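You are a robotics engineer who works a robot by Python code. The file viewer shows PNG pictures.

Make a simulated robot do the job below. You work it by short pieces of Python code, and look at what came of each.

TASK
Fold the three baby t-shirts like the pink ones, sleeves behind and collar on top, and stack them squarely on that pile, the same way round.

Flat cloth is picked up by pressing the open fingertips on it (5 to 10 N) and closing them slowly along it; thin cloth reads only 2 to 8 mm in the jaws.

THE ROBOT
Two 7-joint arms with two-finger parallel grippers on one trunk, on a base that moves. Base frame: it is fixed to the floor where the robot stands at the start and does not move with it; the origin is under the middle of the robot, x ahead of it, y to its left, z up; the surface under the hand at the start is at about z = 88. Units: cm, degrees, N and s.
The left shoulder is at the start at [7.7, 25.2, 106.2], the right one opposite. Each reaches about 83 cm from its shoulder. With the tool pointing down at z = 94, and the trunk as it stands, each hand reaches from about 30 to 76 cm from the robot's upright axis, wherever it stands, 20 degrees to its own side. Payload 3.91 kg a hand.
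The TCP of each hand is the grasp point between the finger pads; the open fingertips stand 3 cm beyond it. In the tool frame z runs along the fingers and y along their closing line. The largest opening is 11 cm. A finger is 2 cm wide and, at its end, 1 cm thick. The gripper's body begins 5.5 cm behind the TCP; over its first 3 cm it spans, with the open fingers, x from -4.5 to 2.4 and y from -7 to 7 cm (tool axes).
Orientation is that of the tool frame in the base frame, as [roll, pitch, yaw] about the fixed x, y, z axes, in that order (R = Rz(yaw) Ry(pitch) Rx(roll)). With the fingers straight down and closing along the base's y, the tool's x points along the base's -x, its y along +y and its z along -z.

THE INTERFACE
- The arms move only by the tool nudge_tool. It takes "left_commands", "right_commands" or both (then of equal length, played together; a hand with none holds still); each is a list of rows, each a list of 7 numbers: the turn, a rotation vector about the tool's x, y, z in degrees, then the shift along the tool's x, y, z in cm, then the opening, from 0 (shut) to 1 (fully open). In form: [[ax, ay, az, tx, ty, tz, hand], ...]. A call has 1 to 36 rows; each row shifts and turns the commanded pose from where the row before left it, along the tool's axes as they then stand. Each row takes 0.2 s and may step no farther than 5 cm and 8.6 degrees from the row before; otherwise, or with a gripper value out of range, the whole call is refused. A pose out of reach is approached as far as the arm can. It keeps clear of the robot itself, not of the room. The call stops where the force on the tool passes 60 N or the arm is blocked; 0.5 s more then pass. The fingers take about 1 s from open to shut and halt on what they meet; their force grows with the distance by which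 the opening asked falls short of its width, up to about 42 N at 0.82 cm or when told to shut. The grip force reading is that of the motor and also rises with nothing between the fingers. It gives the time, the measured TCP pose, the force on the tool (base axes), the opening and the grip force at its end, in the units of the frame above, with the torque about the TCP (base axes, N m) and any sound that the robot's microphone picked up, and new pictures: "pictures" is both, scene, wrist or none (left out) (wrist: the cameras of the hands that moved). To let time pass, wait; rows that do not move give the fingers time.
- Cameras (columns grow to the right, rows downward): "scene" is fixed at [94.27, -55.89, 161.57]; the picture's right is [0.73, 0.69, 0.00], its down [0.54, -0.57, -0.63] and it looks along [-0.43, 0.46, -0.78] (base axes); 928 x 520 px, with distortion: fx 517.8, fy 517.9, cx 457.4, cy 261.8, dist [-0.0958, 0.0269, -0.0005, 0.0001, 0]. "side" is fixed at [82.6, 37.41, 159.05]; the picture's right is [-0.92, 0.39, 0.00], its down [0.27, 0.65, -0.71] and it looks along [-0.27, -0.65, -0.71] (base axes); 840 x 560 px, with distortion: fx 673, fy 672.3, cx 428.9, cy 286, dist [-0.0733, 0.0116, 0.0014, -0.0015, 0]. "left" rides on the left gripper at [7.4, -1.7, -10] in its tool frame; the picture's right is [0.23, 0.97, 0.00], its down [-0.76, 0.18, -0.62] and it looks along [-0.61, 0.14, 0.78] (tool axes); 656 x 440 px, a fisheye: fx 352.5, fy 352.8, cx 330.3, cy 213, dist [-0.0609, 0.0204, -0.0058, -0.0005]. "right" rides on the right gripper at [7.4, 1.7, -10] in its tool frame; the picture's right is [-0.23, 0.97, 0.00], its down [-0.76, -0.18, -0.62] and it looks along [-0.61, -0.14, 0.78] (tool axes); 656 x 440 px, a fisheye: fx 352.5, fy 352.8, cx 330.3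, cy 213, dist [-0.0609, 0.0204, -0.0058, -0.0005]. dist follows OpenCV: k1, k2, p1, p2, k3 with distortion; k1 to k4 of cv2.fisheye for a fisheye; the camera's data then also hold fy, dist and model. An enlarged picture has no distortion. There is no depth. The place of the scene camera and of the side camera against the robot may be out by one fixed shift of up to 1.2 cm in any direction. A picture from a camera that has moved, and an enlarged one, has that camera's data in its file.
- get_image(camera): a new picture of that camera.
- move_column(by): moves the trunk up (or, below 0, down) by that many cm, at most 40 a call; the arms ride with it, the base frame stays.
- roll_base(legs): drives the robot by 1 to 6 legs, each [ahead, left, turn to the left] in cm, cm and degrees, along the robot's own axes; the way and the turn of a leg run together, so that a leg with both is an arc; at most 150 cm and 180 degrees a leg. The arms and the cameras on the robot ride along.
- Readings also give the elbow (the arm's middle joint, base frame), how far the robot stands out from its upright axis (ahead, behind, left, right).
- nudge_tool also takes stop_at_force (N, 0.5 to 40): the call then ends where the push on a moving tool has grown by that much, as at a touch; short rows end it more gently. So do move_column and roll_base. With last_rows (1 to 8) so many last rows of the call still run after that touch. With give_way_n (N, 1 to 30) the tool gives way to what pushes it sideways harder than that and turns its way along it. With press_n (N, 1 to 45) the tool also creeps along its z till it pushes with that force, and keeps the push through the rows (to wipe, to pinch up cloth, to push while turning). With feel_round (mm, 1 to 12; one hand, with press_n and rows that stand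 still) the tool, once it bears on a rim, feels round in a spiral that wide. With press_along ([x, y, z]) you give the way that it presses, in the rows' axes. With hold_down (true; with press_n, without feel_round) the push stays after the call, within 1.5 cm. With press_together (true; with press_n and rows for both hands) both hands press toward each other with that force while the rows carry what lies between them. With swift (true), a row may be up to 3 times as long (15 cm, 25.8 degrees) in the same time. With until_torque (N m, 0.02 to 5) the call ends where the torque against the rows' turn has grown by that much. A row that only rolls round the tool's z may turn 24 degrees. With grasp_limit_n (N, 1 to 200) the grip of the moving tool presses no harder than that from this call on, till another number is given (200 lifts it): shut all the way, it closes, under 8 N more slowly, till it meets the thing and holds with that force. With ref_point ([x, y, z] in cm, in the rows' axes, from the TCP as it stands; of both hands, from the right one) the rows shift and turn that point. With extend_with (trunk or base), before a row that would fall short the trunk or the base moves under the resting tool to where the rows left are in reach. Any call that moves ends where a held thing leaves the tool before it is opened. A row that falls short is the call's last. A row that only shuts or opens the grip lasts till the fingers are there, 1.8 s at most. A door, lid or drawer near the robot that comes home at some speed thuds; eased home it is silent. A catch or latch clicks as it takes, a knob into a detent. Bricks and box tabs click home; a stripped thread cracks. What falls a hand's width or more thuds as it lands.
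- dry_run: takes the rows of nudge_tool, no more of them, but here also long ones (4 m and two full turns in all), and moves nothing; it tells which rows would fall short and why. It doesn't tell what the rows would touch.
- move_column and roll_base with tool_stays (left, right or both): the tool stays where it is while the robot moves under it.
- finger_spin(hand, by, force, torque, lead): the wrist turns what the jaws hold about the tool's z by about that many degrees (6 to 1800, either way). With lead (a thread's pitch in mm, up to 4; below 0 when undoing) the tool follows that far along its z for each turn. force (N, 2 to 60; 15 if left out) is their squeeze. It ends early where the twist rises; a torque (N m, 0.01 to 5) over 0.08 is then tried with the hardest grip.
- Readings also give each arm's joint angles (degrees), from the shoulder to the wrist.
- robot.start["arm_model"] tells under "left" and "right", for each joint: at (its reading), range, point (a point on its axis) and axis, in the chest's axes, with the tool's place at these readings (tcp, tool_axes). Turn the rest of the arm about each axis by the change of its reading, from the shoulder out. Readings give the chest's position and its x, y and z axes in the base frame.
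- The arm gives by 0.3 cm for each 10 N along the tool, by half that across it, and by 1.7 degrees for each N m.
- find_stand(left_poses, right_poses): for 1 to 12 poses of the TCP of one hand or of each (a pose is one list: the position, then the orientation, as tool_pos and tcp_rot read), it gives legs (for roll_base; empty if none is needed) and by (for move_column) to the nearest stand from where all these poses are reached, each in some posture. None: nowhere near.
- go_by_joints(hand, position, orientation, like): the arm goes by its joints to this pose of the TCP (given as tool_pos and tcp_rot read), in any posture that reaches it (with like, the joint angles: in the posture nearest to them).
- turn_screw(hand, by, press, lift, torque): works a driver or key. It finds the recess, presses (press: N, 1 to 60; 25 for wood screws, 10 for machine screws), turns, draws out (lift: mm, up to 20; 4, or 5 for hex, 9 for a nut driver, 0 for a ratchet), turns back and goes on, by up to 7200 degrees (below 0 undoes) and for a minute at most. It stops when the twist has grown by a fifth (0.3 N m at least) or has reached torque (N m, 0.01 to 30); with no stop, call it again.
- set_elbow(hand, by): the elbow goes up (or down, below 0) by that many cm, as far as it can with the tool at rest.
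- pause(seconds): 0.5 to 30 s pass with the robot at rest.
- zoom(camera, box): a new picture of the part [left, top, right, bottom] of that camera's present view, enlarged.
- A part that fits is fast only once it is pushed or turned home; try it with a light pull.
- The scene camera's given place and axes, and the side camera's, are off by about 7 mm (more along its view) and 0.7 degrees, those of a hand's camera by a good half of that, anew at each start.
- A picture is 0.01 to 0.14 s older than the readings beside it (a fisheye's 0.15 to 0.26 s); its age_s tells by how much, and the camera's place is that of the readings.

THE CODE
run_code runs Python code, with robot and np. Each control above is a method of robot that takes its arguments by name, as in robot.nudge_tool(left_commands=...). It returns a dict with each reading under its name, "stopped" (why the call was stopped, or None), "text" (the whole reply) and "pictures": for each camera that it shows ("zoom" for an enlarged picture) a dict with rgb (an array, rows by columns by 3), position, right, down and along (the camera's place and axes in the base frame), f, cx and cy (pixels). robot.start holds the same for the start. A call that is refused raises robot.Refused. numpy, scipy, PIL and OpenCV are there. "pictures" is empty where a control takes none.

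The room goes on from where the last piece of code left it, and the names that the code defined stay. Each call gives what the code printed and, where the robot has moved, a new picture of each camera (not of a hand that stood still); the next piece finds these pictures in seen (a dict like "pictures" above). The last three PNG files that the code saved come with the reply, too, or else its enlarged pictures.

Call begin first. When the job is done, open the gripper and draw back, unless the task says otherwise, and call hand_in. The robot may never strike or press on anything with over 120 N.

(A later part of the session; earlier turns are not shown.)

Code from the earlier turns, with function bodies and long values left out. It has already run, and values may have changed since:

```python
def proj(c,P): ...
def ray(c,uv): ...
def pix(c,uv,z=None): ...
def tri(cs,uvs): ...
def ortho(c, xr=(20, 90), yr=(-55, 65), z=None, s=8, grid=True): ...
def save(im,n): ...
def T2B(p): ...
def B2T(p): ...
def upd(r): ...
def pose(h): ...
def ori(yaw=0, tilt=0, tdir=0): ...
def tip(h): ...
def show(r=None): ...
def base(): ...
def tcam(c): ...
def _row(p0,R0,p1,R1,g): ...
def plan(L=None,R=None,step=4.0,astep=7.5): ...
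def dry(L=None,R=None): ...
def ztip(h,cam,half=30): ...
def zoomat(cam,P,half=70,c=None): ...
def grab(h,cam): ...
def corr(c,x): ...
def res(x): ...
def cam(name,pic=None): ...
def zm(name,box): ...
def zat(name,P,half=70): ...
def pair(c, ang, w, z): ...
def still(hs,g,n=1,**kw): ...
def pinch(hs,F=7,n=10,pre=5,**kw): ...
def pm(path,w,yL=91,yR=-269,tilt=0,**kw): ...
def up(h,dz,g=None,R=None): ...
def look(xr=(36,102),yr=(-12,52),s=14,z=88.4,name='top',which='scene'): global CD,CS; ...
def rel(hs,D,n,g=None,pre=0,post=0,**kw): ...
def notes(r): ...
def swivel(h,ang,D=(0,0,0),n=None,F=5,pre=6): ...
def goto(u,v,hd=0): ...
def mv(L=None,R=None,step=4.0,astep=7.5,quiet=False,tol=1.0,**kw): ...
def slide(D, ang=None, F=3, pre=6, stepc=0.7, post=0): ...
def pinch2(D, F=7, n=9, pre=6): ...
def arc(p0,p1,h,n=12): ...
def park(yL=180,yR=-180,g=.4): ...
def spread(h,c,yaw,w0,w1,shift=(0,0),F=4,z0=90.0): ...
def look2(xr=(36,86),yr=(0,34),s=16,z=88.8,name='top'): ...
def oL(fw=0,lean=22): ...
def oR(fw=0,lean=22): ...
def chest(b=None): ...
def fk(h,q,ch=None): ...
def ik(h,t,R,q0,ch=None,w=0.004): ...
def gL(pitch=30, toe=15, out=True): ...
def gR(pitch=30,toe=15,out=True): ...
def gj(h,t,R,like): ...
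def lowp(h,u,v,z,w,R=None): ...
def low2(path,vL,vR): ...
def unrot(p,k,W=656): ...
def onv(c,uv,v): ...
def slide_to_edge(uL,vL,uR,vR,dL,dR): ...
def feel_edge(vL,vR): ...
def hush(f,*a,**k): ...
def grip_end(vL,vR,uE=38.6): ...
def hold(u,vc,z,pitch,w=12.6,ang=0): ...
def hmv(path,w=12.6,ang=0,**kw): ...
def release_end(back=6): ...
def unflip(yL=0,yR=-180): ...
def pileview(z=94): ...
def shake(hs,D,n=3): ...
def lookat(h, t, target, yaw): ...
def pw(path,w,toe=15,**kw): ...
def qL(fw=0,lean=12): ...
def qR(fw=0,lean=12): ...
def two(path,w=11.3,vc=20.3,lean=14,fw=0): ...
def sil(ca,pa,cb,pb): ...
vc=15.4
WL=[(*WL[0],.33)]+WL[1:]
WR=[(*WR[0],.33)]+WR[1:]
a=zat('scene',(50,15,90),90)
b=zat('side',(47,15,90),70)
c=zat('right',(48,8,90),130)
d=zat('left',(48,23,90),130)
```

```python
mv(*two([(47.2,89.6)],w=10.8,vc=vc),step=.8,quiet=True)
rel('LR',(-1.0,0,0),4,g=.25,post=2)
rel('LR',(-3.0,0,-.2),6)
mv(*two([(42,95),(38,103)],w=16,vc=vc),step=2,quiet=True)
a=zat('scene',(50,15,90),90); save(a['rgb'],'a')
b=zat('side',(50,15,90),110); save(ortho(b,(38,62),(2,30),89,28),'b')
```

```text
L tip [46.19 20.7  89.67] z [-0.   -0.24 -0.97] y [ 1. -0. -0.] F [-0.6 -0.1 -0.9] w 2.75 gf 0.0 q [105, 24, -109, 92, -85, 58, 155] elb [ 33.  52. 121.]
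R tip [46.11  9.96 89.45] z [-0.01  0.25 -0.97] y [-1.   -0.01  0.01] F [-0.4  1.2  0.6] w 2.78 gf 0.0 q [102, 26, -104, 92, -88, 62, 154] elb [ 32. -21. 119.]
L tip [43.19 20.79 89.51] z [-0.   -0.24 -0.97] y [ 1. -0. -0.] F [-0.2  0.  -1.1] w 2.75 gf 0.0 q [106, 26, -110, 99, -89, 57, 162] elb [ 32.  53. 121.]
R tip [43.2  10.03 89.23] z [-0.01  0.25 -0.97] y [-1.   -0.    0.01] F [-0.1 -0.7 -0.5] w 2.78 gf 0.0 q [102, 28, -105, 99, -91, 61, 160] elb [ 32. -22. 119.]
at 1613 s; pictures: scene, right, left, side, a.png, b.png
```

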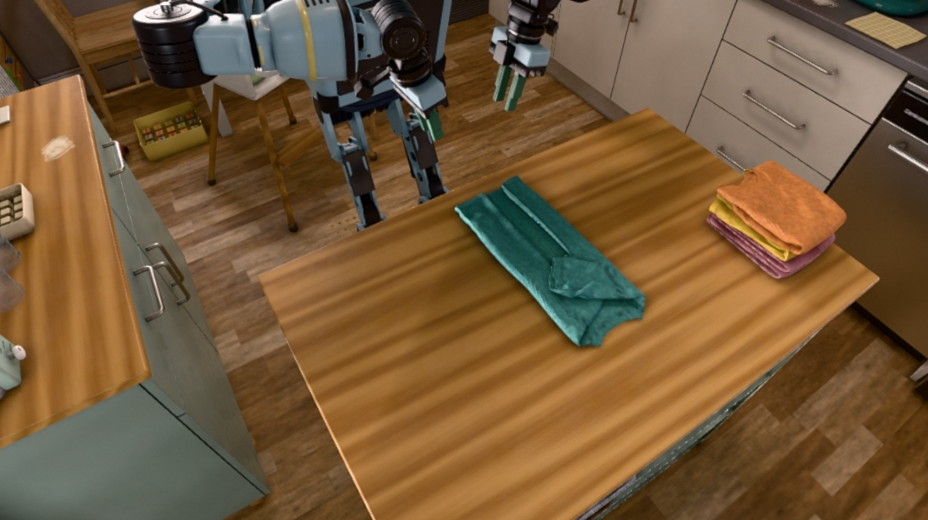

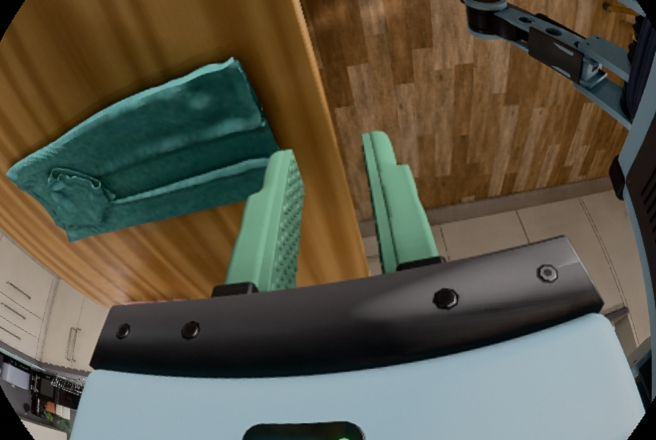

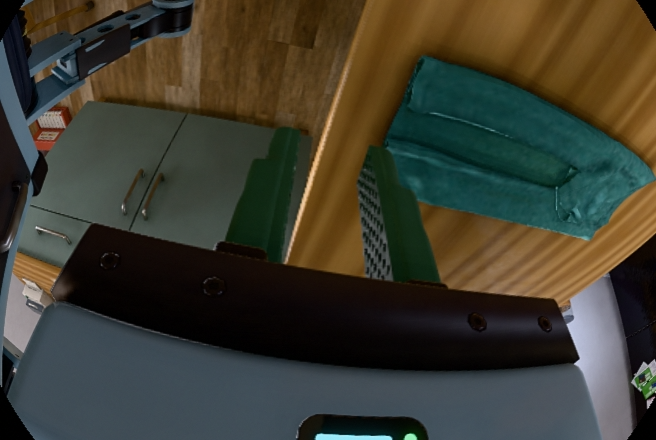

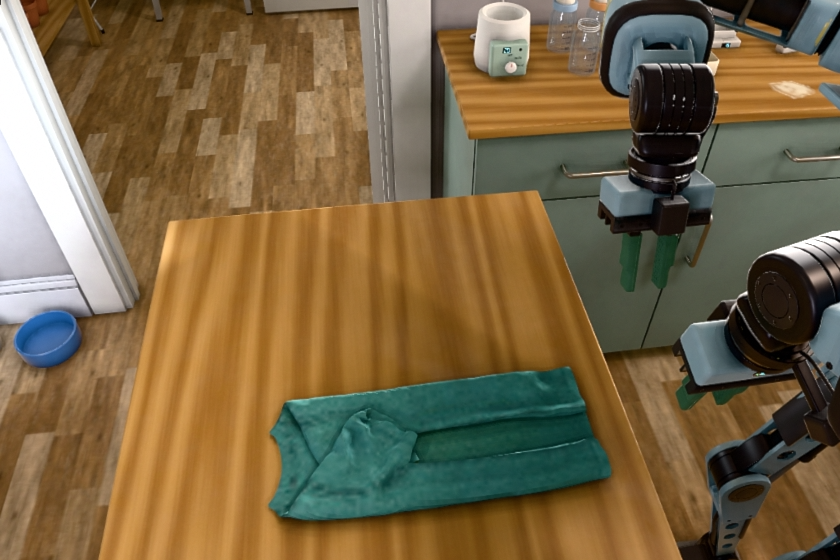

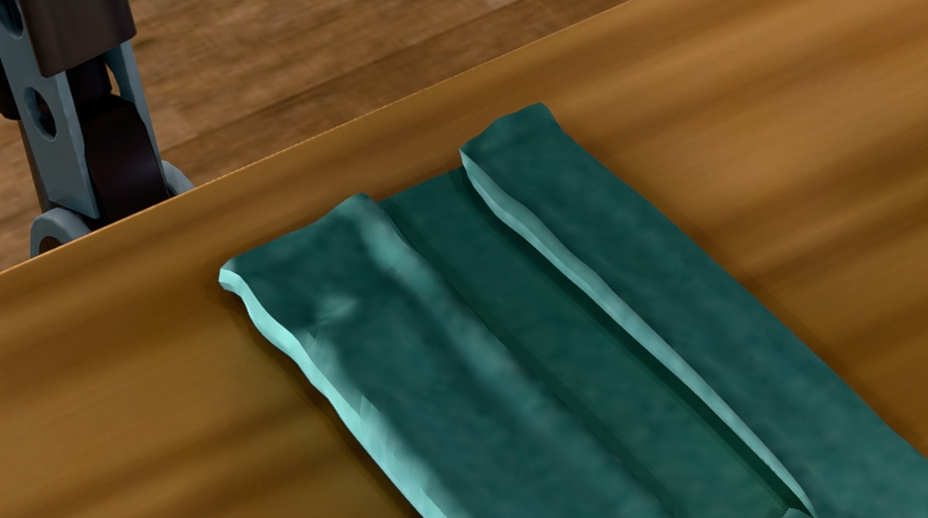

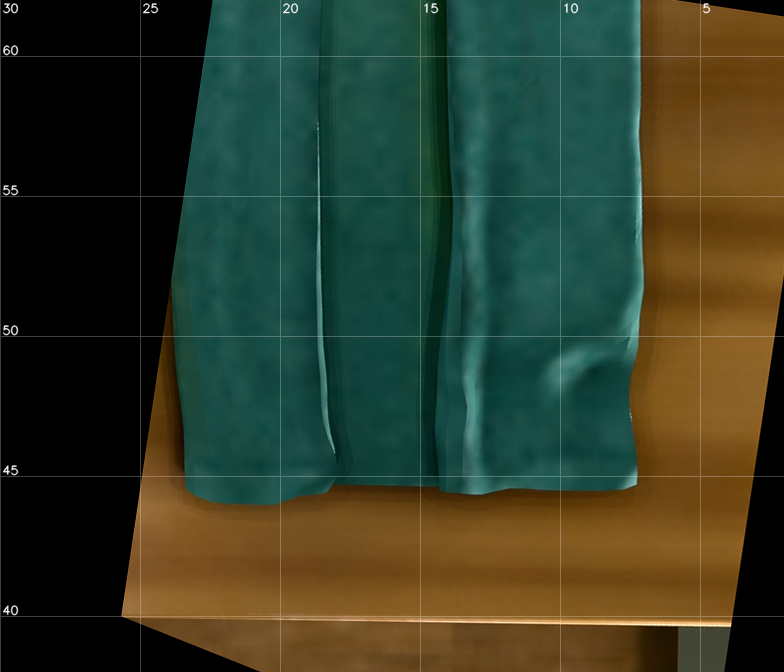

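```python
WL,WR=two([(43,98),(45.5,94),(45.5,90.2)],w=11.0,vc=vc,lean=9,fw=5)
WL=[(*WL[0],.36)]+WL[1:]; WR=[(*WR[0],.36)]+WR[1:]
r=dry(WL,WR)
if 'every row' in r['text']:
    mv(WL,WR,step=3,quiet=True)
    pinch2({'L':(1.9,0),'R':(1.9,0)},F=8,pre=9,n=12)
    mv(*two([(48,92)],w=10.8,vc=vc,lean=10,fw=3),step=.8)
    a=zat('scene',(50,15,90),90); save(a['rgb'],'a')
```

```text
every row is in reach
L tip [47.57 20.37 88.53] z [ 0.09 -0.16 -0.98] y [1.   0.   0.09] F [-2.2  0.2  8.3] w 0.43 gf 33.3 q [106, 21, -112, 91, -92, 58, 161] elb [ 33.  50. 121.]
R tip [47.7  10.31 88.37] z [ 0.09  0.16 -0.98] y [-1.   -0.   -0.09] F [-2.9 -1.2  9.2] w 0.61 gf 21.5 q [103, 22, -107, 91, -95, 62, 159] elb [ 33. -20. 120.]
L tip [48.1  20.96 91.58] z [ 0.05 -0.17 -0.98] y [ 1.   -0.    0.05] F [ 0.9 -1.3  0.1] w 0.42 gf 33.1 q [108, 22, -109, 90, -86, 62, 156] elb [ 33.  50. 123.]
R tip [47.94  9.95 91.78] z [ 0.05  0.17 -0.98] y [-1.    0.   -0.05] F [0.1 0.8 0.1] w 0.61 gf 21.6 q [105, 23, -104, 90, -89, 66, 156] elb [ 32. -20. 121.]
at 1622 s; pictures: scene, right, left, side, a.png
```

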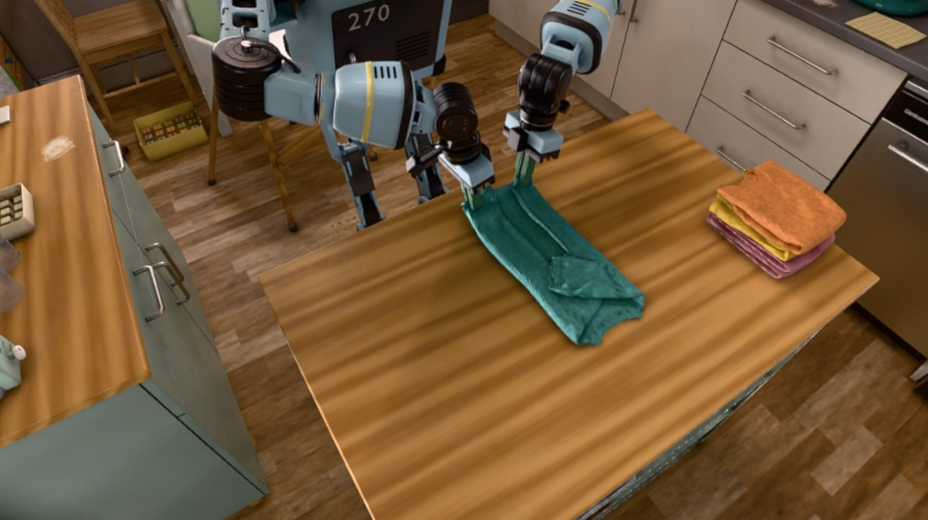

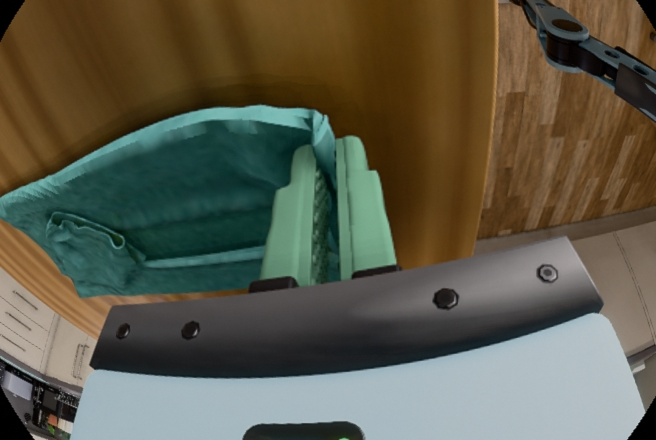

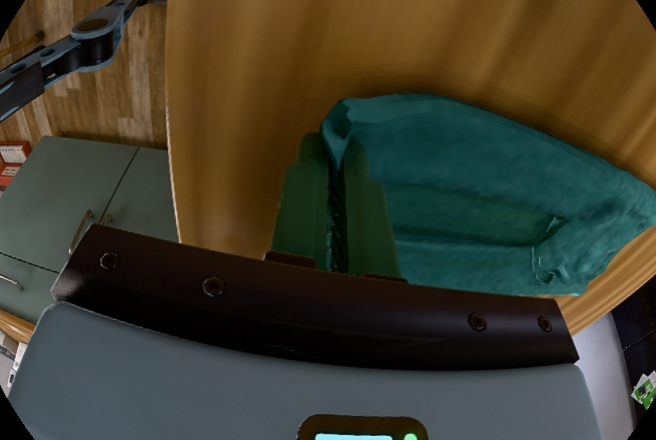

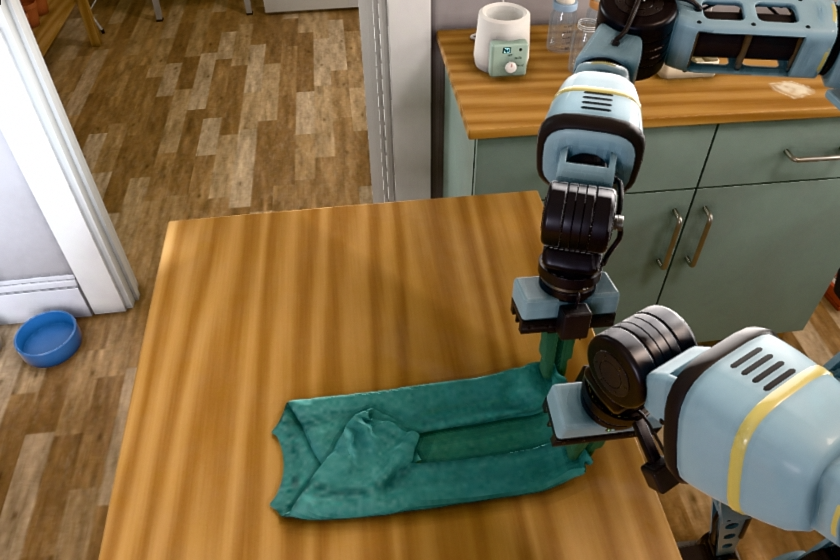

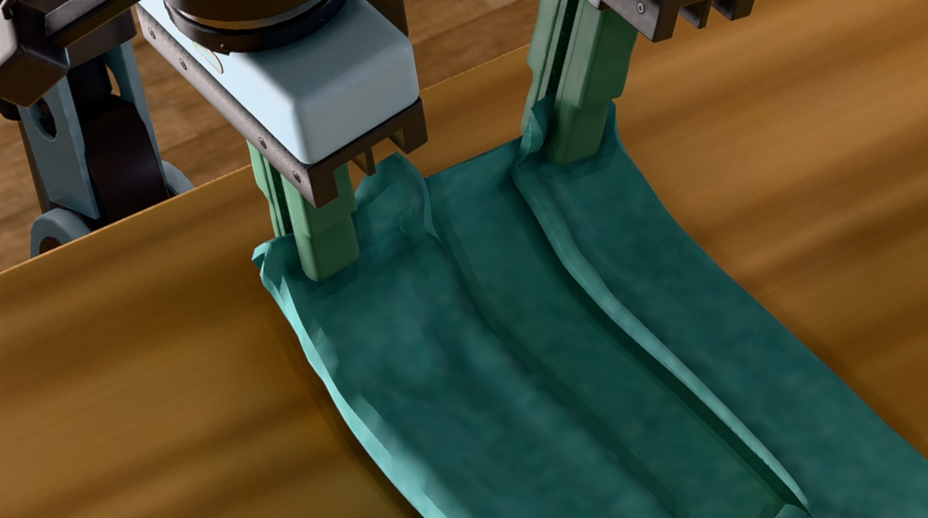

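```python
mv(*two([(50,96),(54,99.5),(59,101.7)],w=10.8,vc=vc,lean=11,fw=0),step=1.2)
a=zat('scene',(58,15,95),110); save(a['rgb'],'a')
```

```text
L tip [ 58.99  20.7  101.68] z [ 0.   -0.19 -0.98] y [ 1. -0.  0.] F [-0.2 -0.7 -0.2] w 0.42 gf 33.2 q [111, 10, -100, 53, -72, 79, 131] elb [ 34.  44. 125.]
R tip [ 59.05   9.97 101.51] z [-0.    0.19 -0.98] y [-1. -0.  0.] F [-0.6  0.7  0. ] w 0.63 gf 21.1 q [110, 10, -96, 51, -76, 81, 130] elb [ 34. -12. 124.]
at 1625 s; pictures: scene, right, left, side, a.png
```

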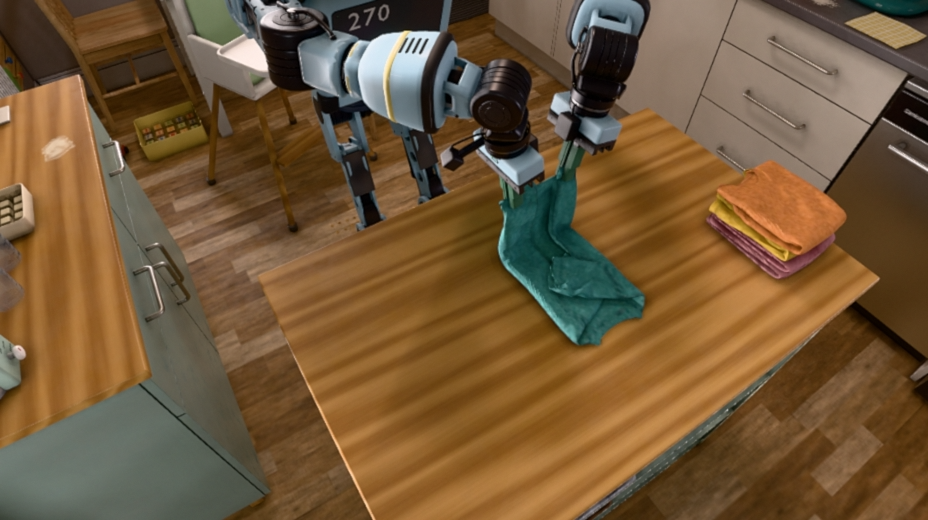

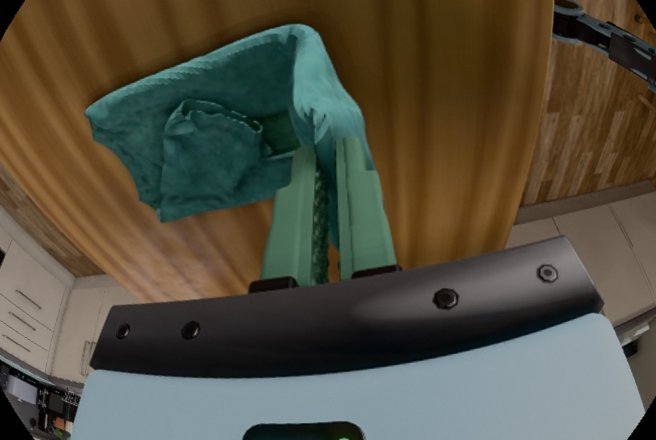

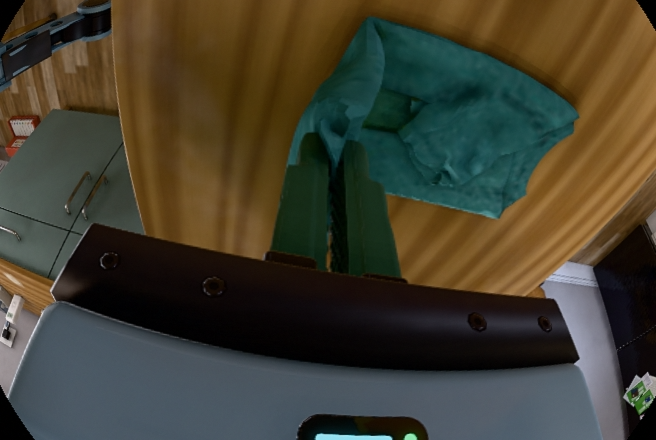

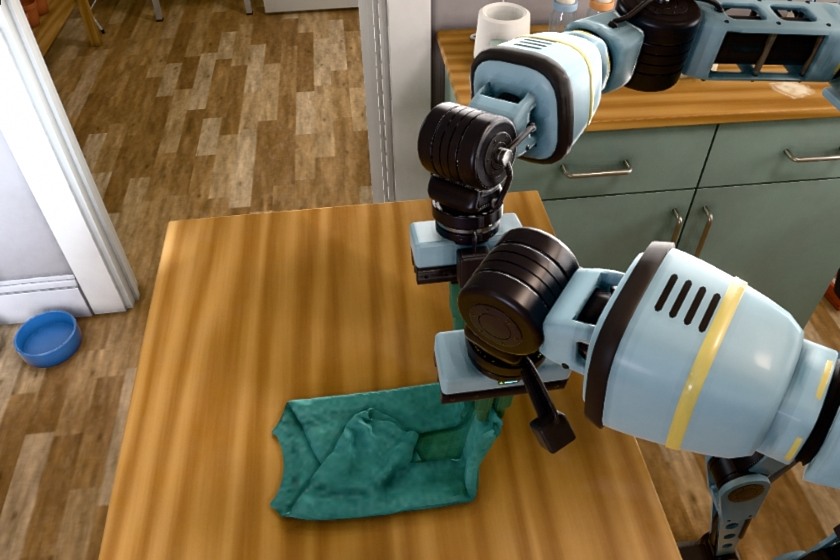

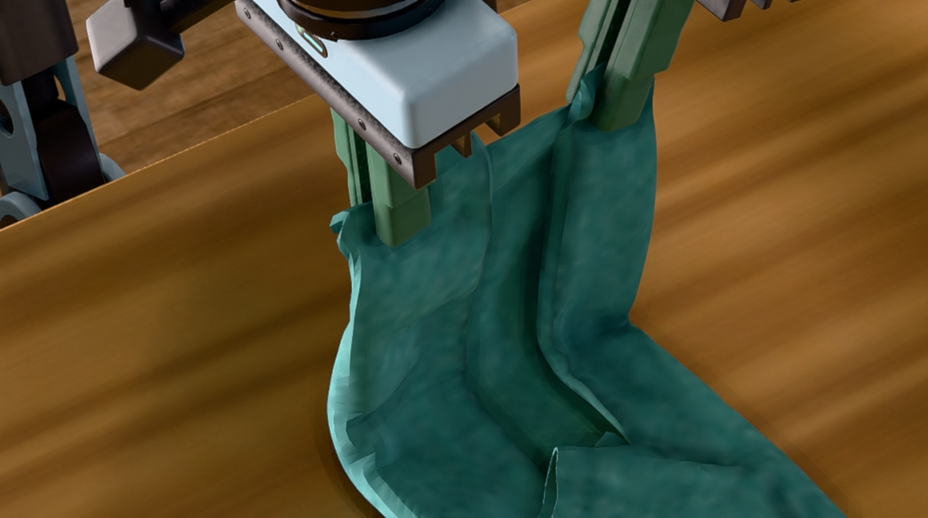

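```python
r=upd(robot.roll_base(legs=[[15,0,0]],tool_stays='both')); notes(r); print(r['stopped']); base()
mv(*two([(64,102),(69,101)],w=10.8,vc=vc+.1,lean=12),step=1.2,quiet=True)
r=upd(robot.roll_base(legs=[[6,0,0]],tool_stays='both')); notes(r); print(r['stopped']); base()
mv(*two([(74,98.6),(78,95),(80.3,91.3)],w=10.8,vc=vc+.2,lean=12),step=1.0)
a=zat('scene',(72,15,90),110); save(a['rgb'],'a')
c=zat('left',(78,22,90),200); save(c['rgb'],'c')
```

```text
None
base(T) [12.5 15.7] head -0.1 chest [ 13.9  15.6 122.7] [0.9288, -0.2462, -0.277] trunk [-47.6, 3.9] out [52.1, 28.0, 44.2, 44.3]
None
base(T) [18.3 15.3] head -0.4 chest [ 20.   15.6 122.6] [0.9287, -0.2462, -0.2773] trunk [-47.6, 3.9] out [56.2, 28.0, 43.4, 43.1]
L tip [80.32 21.02 91.34] z [-0.   -0.21 -0.98] y [ 1. -0. -0.] F [ 0.6 -1.5  0.3] w 0.42 gf 33.8 q [102, 8, -101, 48, -75, 71, 127] elb [ 55.  43. 119.]
R tip [80.38 10.15 91.28] z [-0.    0.21 -0.98] y [-1. -0.  0.] F [-1.2  0.5 -0.2] w 0.59 gf 21.6 q [100, 7, -97, 46, -79, 72, 127] elb [ 55. -11. 118.]
at 1638 s; pictures: scene, right, left, side, a.png, c.png
```

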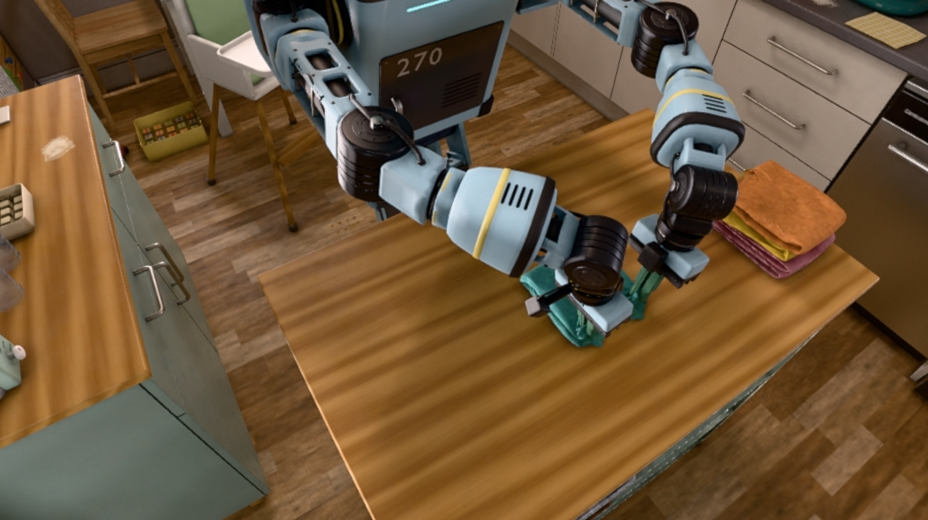

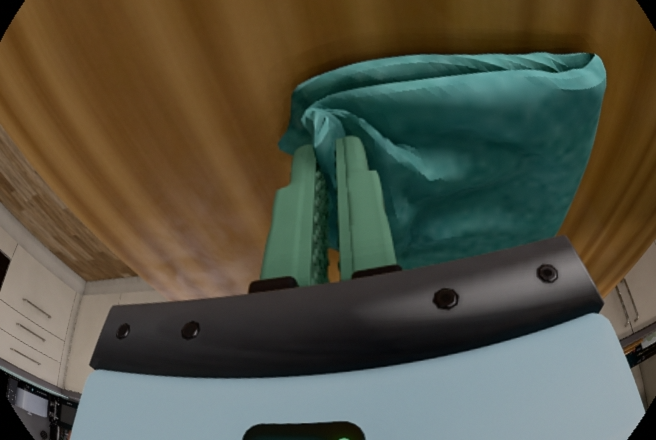

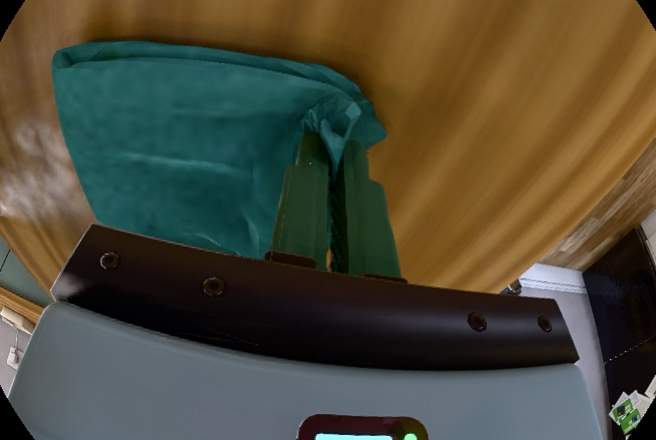

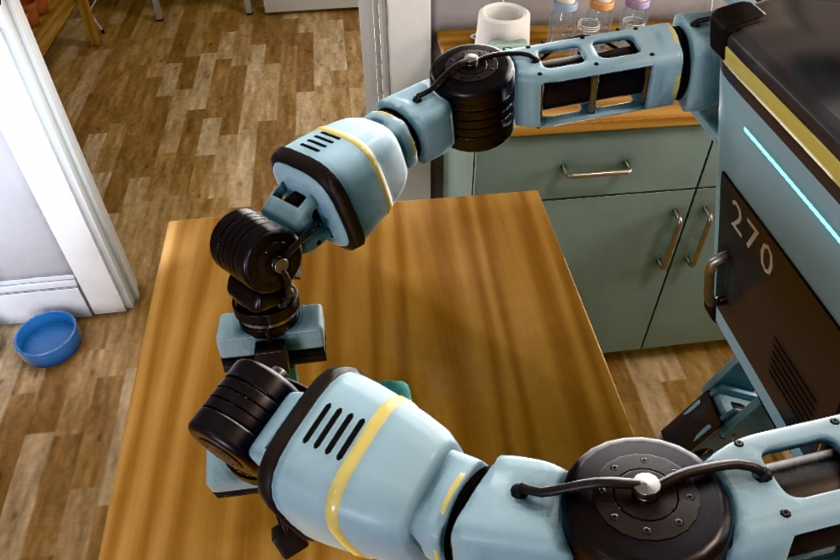

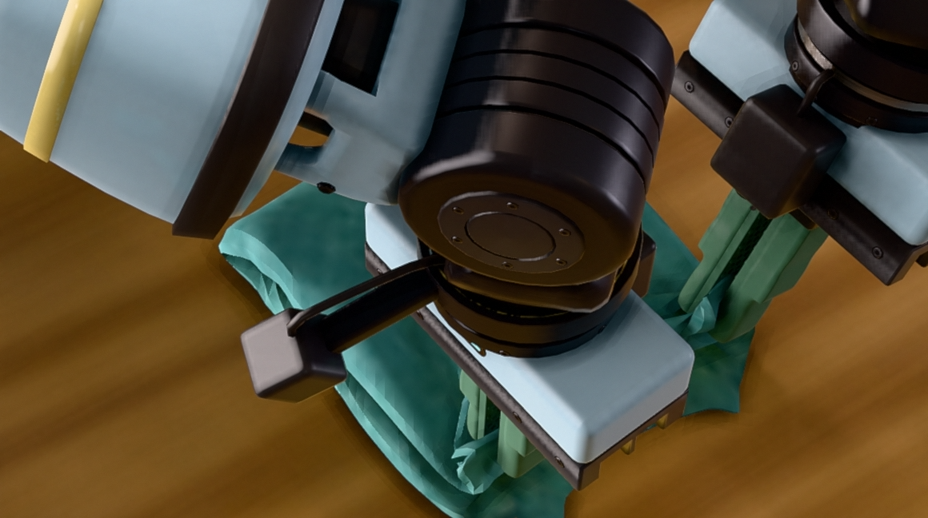

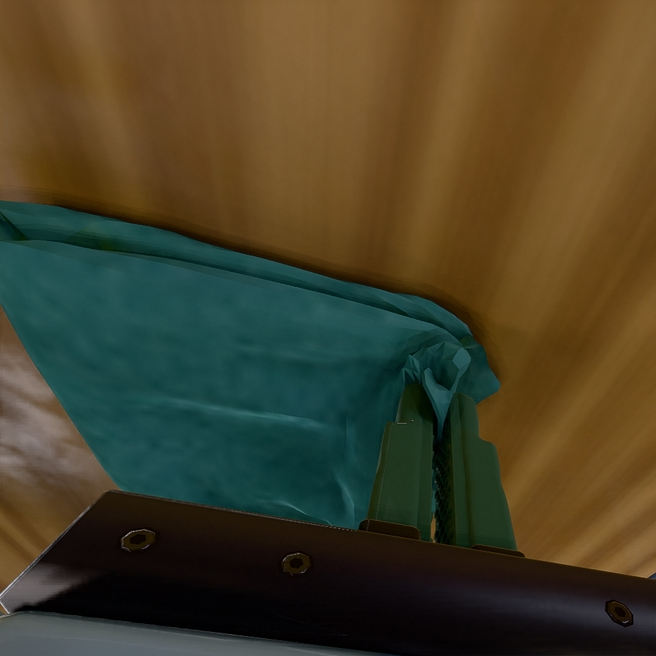

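```python
mv(*two([(80.7,90.3)],w=10.8,vc=vc+.2,lean=12,fw=6),step=.6,quiet=True)
rel('LR',(1.0,0,0),4,g=.22,post=2)
rel('LR',(3.3,0,-.1),6)
mv(*two([(82,97),(66,106)],w=20,vc=vc,lean=12,fw=5),step=2.5,quiet=True)
goto(15,15.6)
mv(*two([(48,106)],w=44,vc=vc,lean=10,fw=0),step=4,quiet=True)
look((54,92),(0,32),22,z=89.5);
b=zat('side',(73,15,90),130); save(ortho(b,(54,92),(0,32),89.5,22),'b')
a=zat('scene',(73,15,90),85); save(a['rgb'],'a')
```

```text
L tip [81.69 21.02 90.37] z [ 0.1  -0.21 -0.97] y [ 0.99 -0.    0.1 ] F [1.4 1.  0.1] w 2.41 gf 0.1 q [101, 10, -103, 52, -80, 64, 130] elb [ 55.  43. 118.]
R tip [81.58 10.4  90.38] z [ 0.1   0.21 -0.97] y [-0.99 -0.   -0.11] F [-0.4  0.3  0.7] w 2.41 gf 0.1 q [100, 9, -99, 50, -83, 66, 129] elb [ 55. -12. 118.]
L tip [85.06 20.98 90.33] z [ 0.1  -0.21 -0.97] y [ 0.99 -0.    0.1 ] F [-0.6  0.5  0.9] w 2.41 gf 0.0 q [99, 0, -100, 29, -77, 68, 116] elb [ 55.  38. 117.]
R tip [84.9  10.2  90.28] z [ 0.1   0.21 -0.97] y [-0.99 -0.   -0.11] F [-0.2 -0.8  0.6] w 2.41 gf 0.0 q [98, -1, -96, 27, -80, 69, 115] elb [ 55.  -6. 117.]
base(T) [15.2 16.1] head -0.2 chest [ 16.9  15.9 122.6] [0.9279, -0.2459, -0.2803] trunk [-47.5, 3.9] out [52.6, 28.0, 48.7, 48.3]
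at 1648 s; pictures: scene, right, left, side, top.png, b.png, a.png
```

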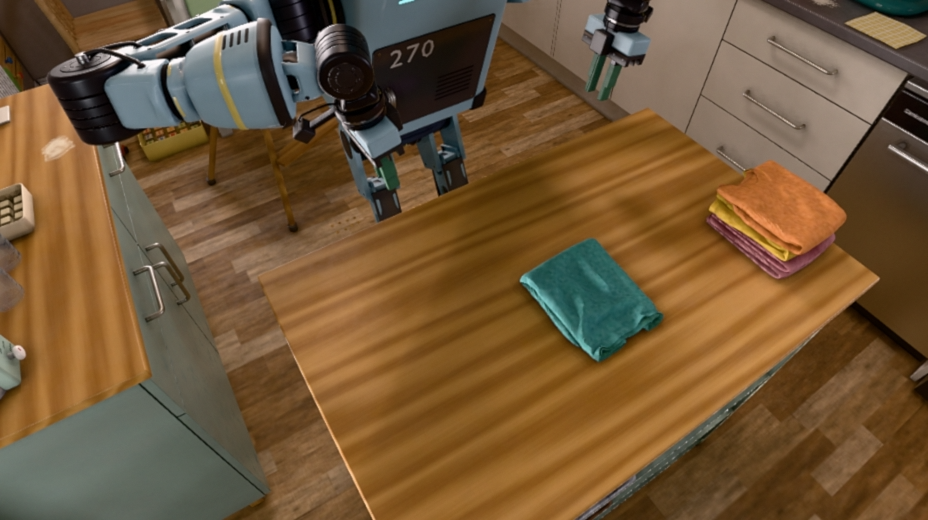

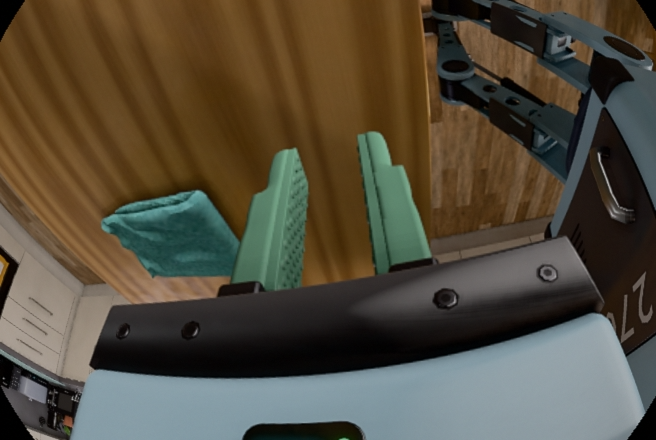

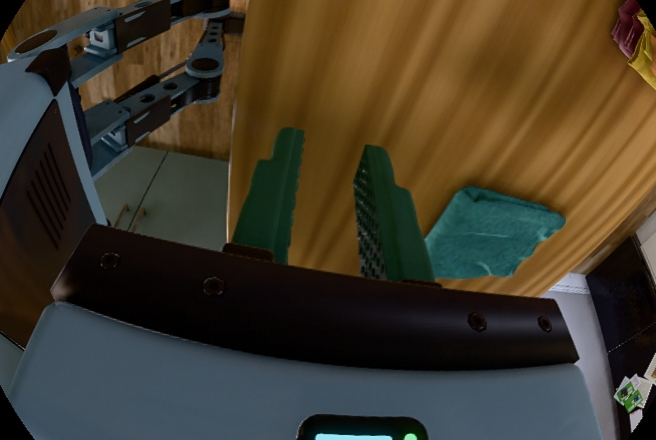

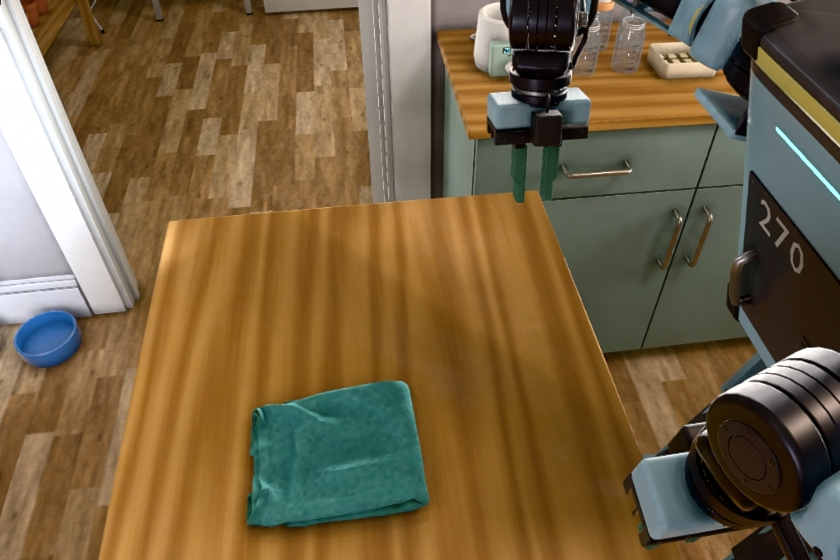

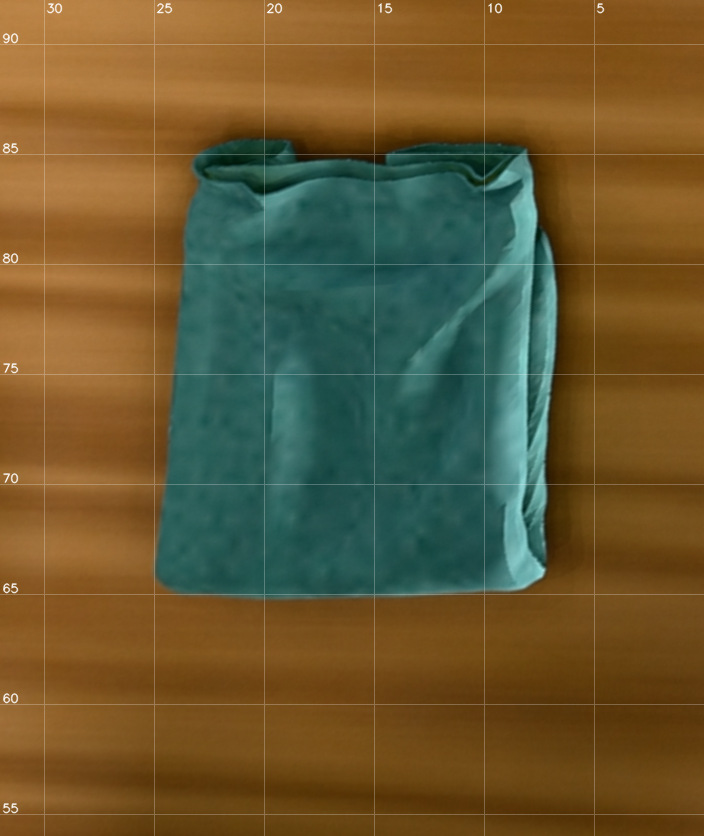

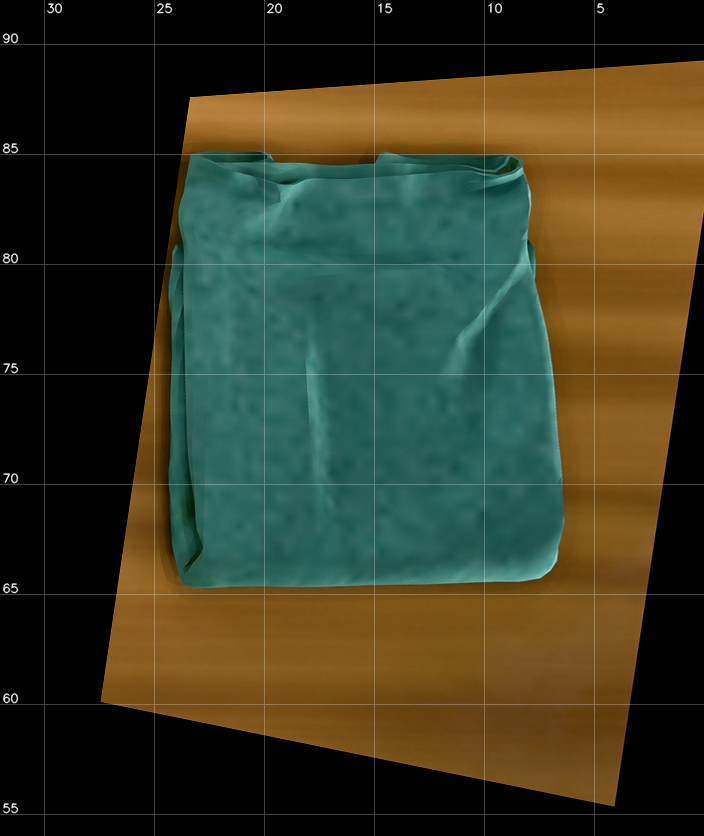

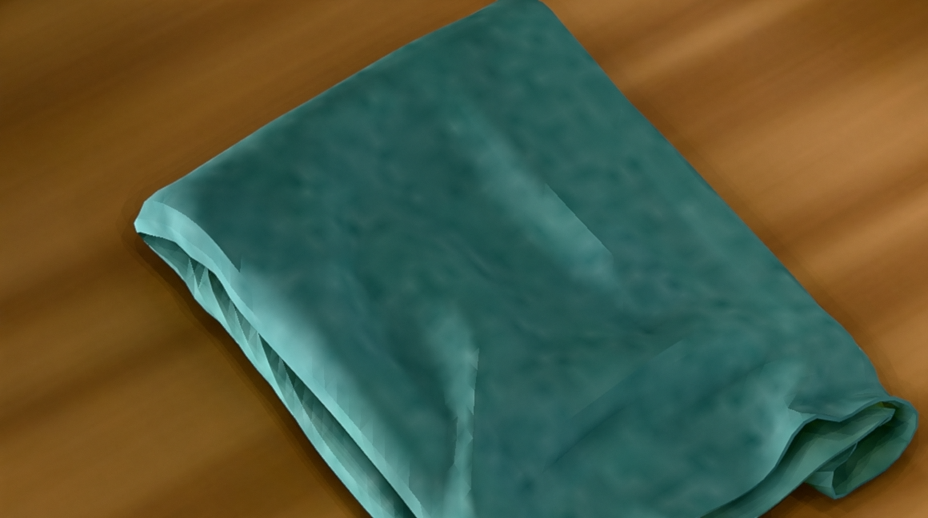

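```python
vc=15.7
WL,WR=two([(60,102),(66.6,96),(66.6,91.0)],w=11.4,vc=vc,lean=12,fw=2)
WL=[(*WL[0],.38)]+WL[1:]; WR=[(*WR[0],.38)]+WR[1:]
mv(WL,WR,step=3,quiet=True)
pinch2({'L':(1.6,0),'R':(1.6,0)},F=8,pre=11,n=10)
mv(*two([(68.6,93)],w=11.0,vc=vc,lean=12),step=.8)
a=zat('scene',(72,15,91),100); save(a['rgb'],'a')
```

```text
L tip [68.25 20.94 88.87] z [ 0.04 -0.21 -0.98] y [1.   0.   0.04] F [-0.7  0.7  9.5] w 0.83 gf 22.7 q [103, 20, -107, 81, -85, 61, 150] elb [ 51.  50. 120.]
R tip [68.2  10.79 88.93] z [ 0.04  0.21 -0.98] y [-1.   -0.   -0.04] F [-2.6 -0.   7.5] w 0.72 gf 14.9 q [100, 20, -102, 81, -89, 64, 149] elb [ 50. -19. 118.]
L tip [68.65 21.15 92.49] z [ 0.   -0.21 -0.98] y [1. 0. 0.] F [ 0.5 -1.7 -0.5] w 0.81 gf 19.9 q [106, 21, -104, 81, -81, 66, 148] elb [ 51.  50. 121.]
R tip [68.86 10.24 92.62] z [-0.    0.21 -0.98] y [-1. -0.  0.] F [0.2 2.9 0.6] w 0.66 gf 13.5 q [103, 21, -99, 79, -84, 69, 147] elb [ 51. -18. 120.]
at 1659 s; pictures: scene, right, left, side, a.png
```

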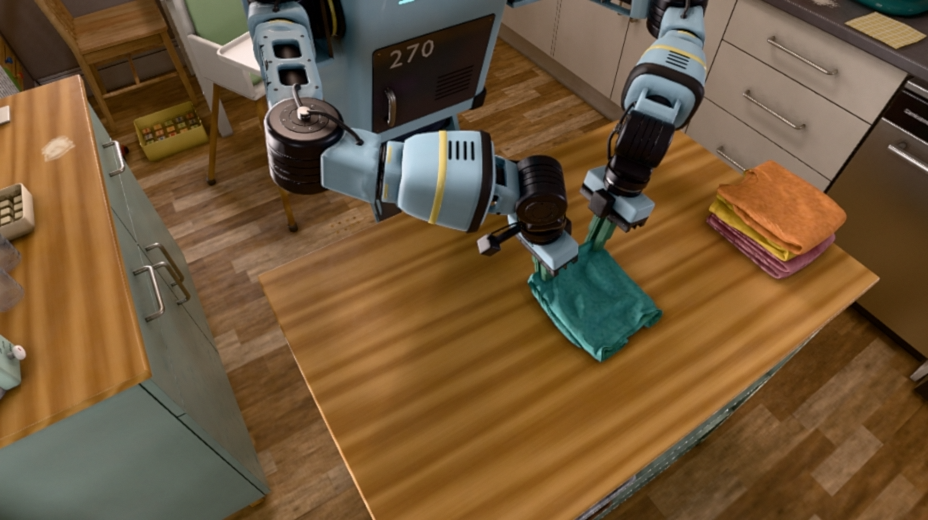

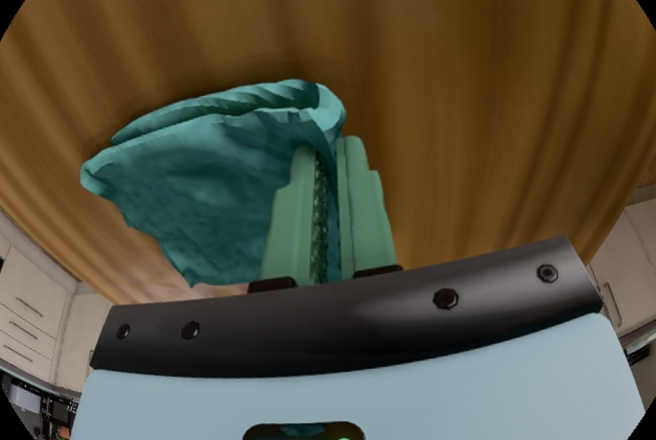

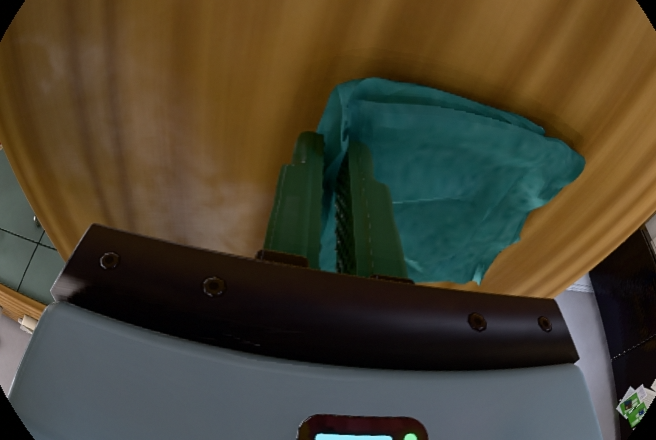

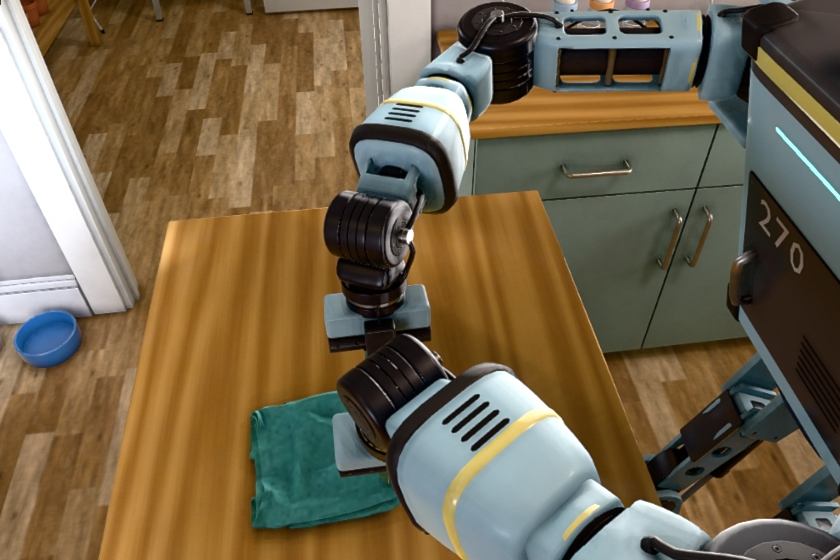

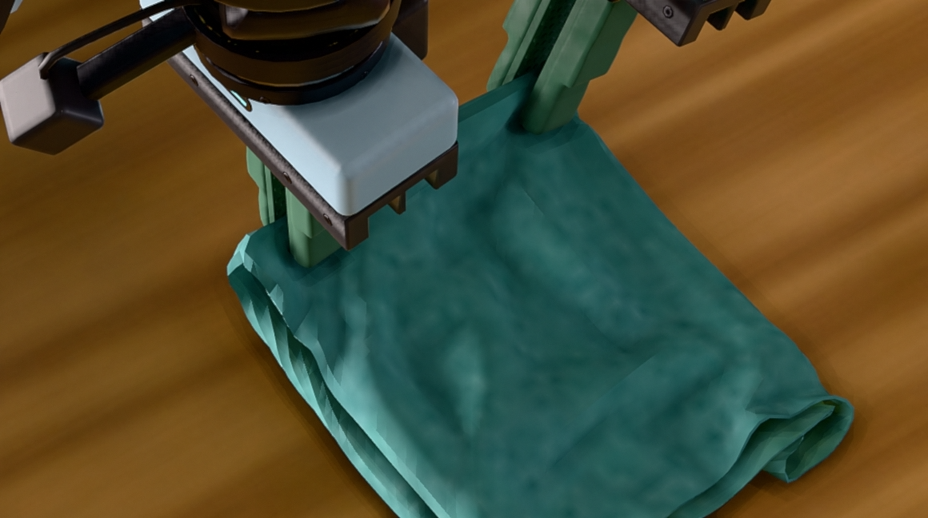

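```python
W=10.6
mv(*two([(70,98),(73,105),(73,111)],w=W,vc=vc,lean=12),step=1.2,quiet=True)
a=zat('scene',(73,15,101),110); save(a['rgb'],'a')
goto(-8,vc)
mv(*two([(36,111),(34.8,108),(34.8,101.5)],w=W,vc=vc,lean=11),step=1.2)
b=zat('side',(35,15,93),110); save(b['rgb'],'b')
```

```text
base(T) [-7.7 15.9] head -0.4 chest [ -6.6  15.6 122.7] [0.9282, -0.2461, -0.279] trunk [-47.5, 3.9] out [63.5, 28.0, 38.0, 37.9]
L tip [ 34.77  20.92 101.52] z [-0.   -0.19 -0.98] y [ 1. -0. -0.] F [ 0.3 -1.5  0.1] w 0.81 gf 20.0 q [117, 29, -101, 108, -80, 71, 167] elb [ 25.  54. 127.]
R tip [ 34.71  10.38 101.31] z [ 0.    0.19 -0.98] y [-1.  0.  0.] F [-0.8  0.5  0.3] w 0.66 gf 13.6 q [112, 29, -96, 108, -84, 75, 168] elb [ 26. -23. 125.]
at 1672 s; pictures: scene, right, left, side, a.png, b.png
```

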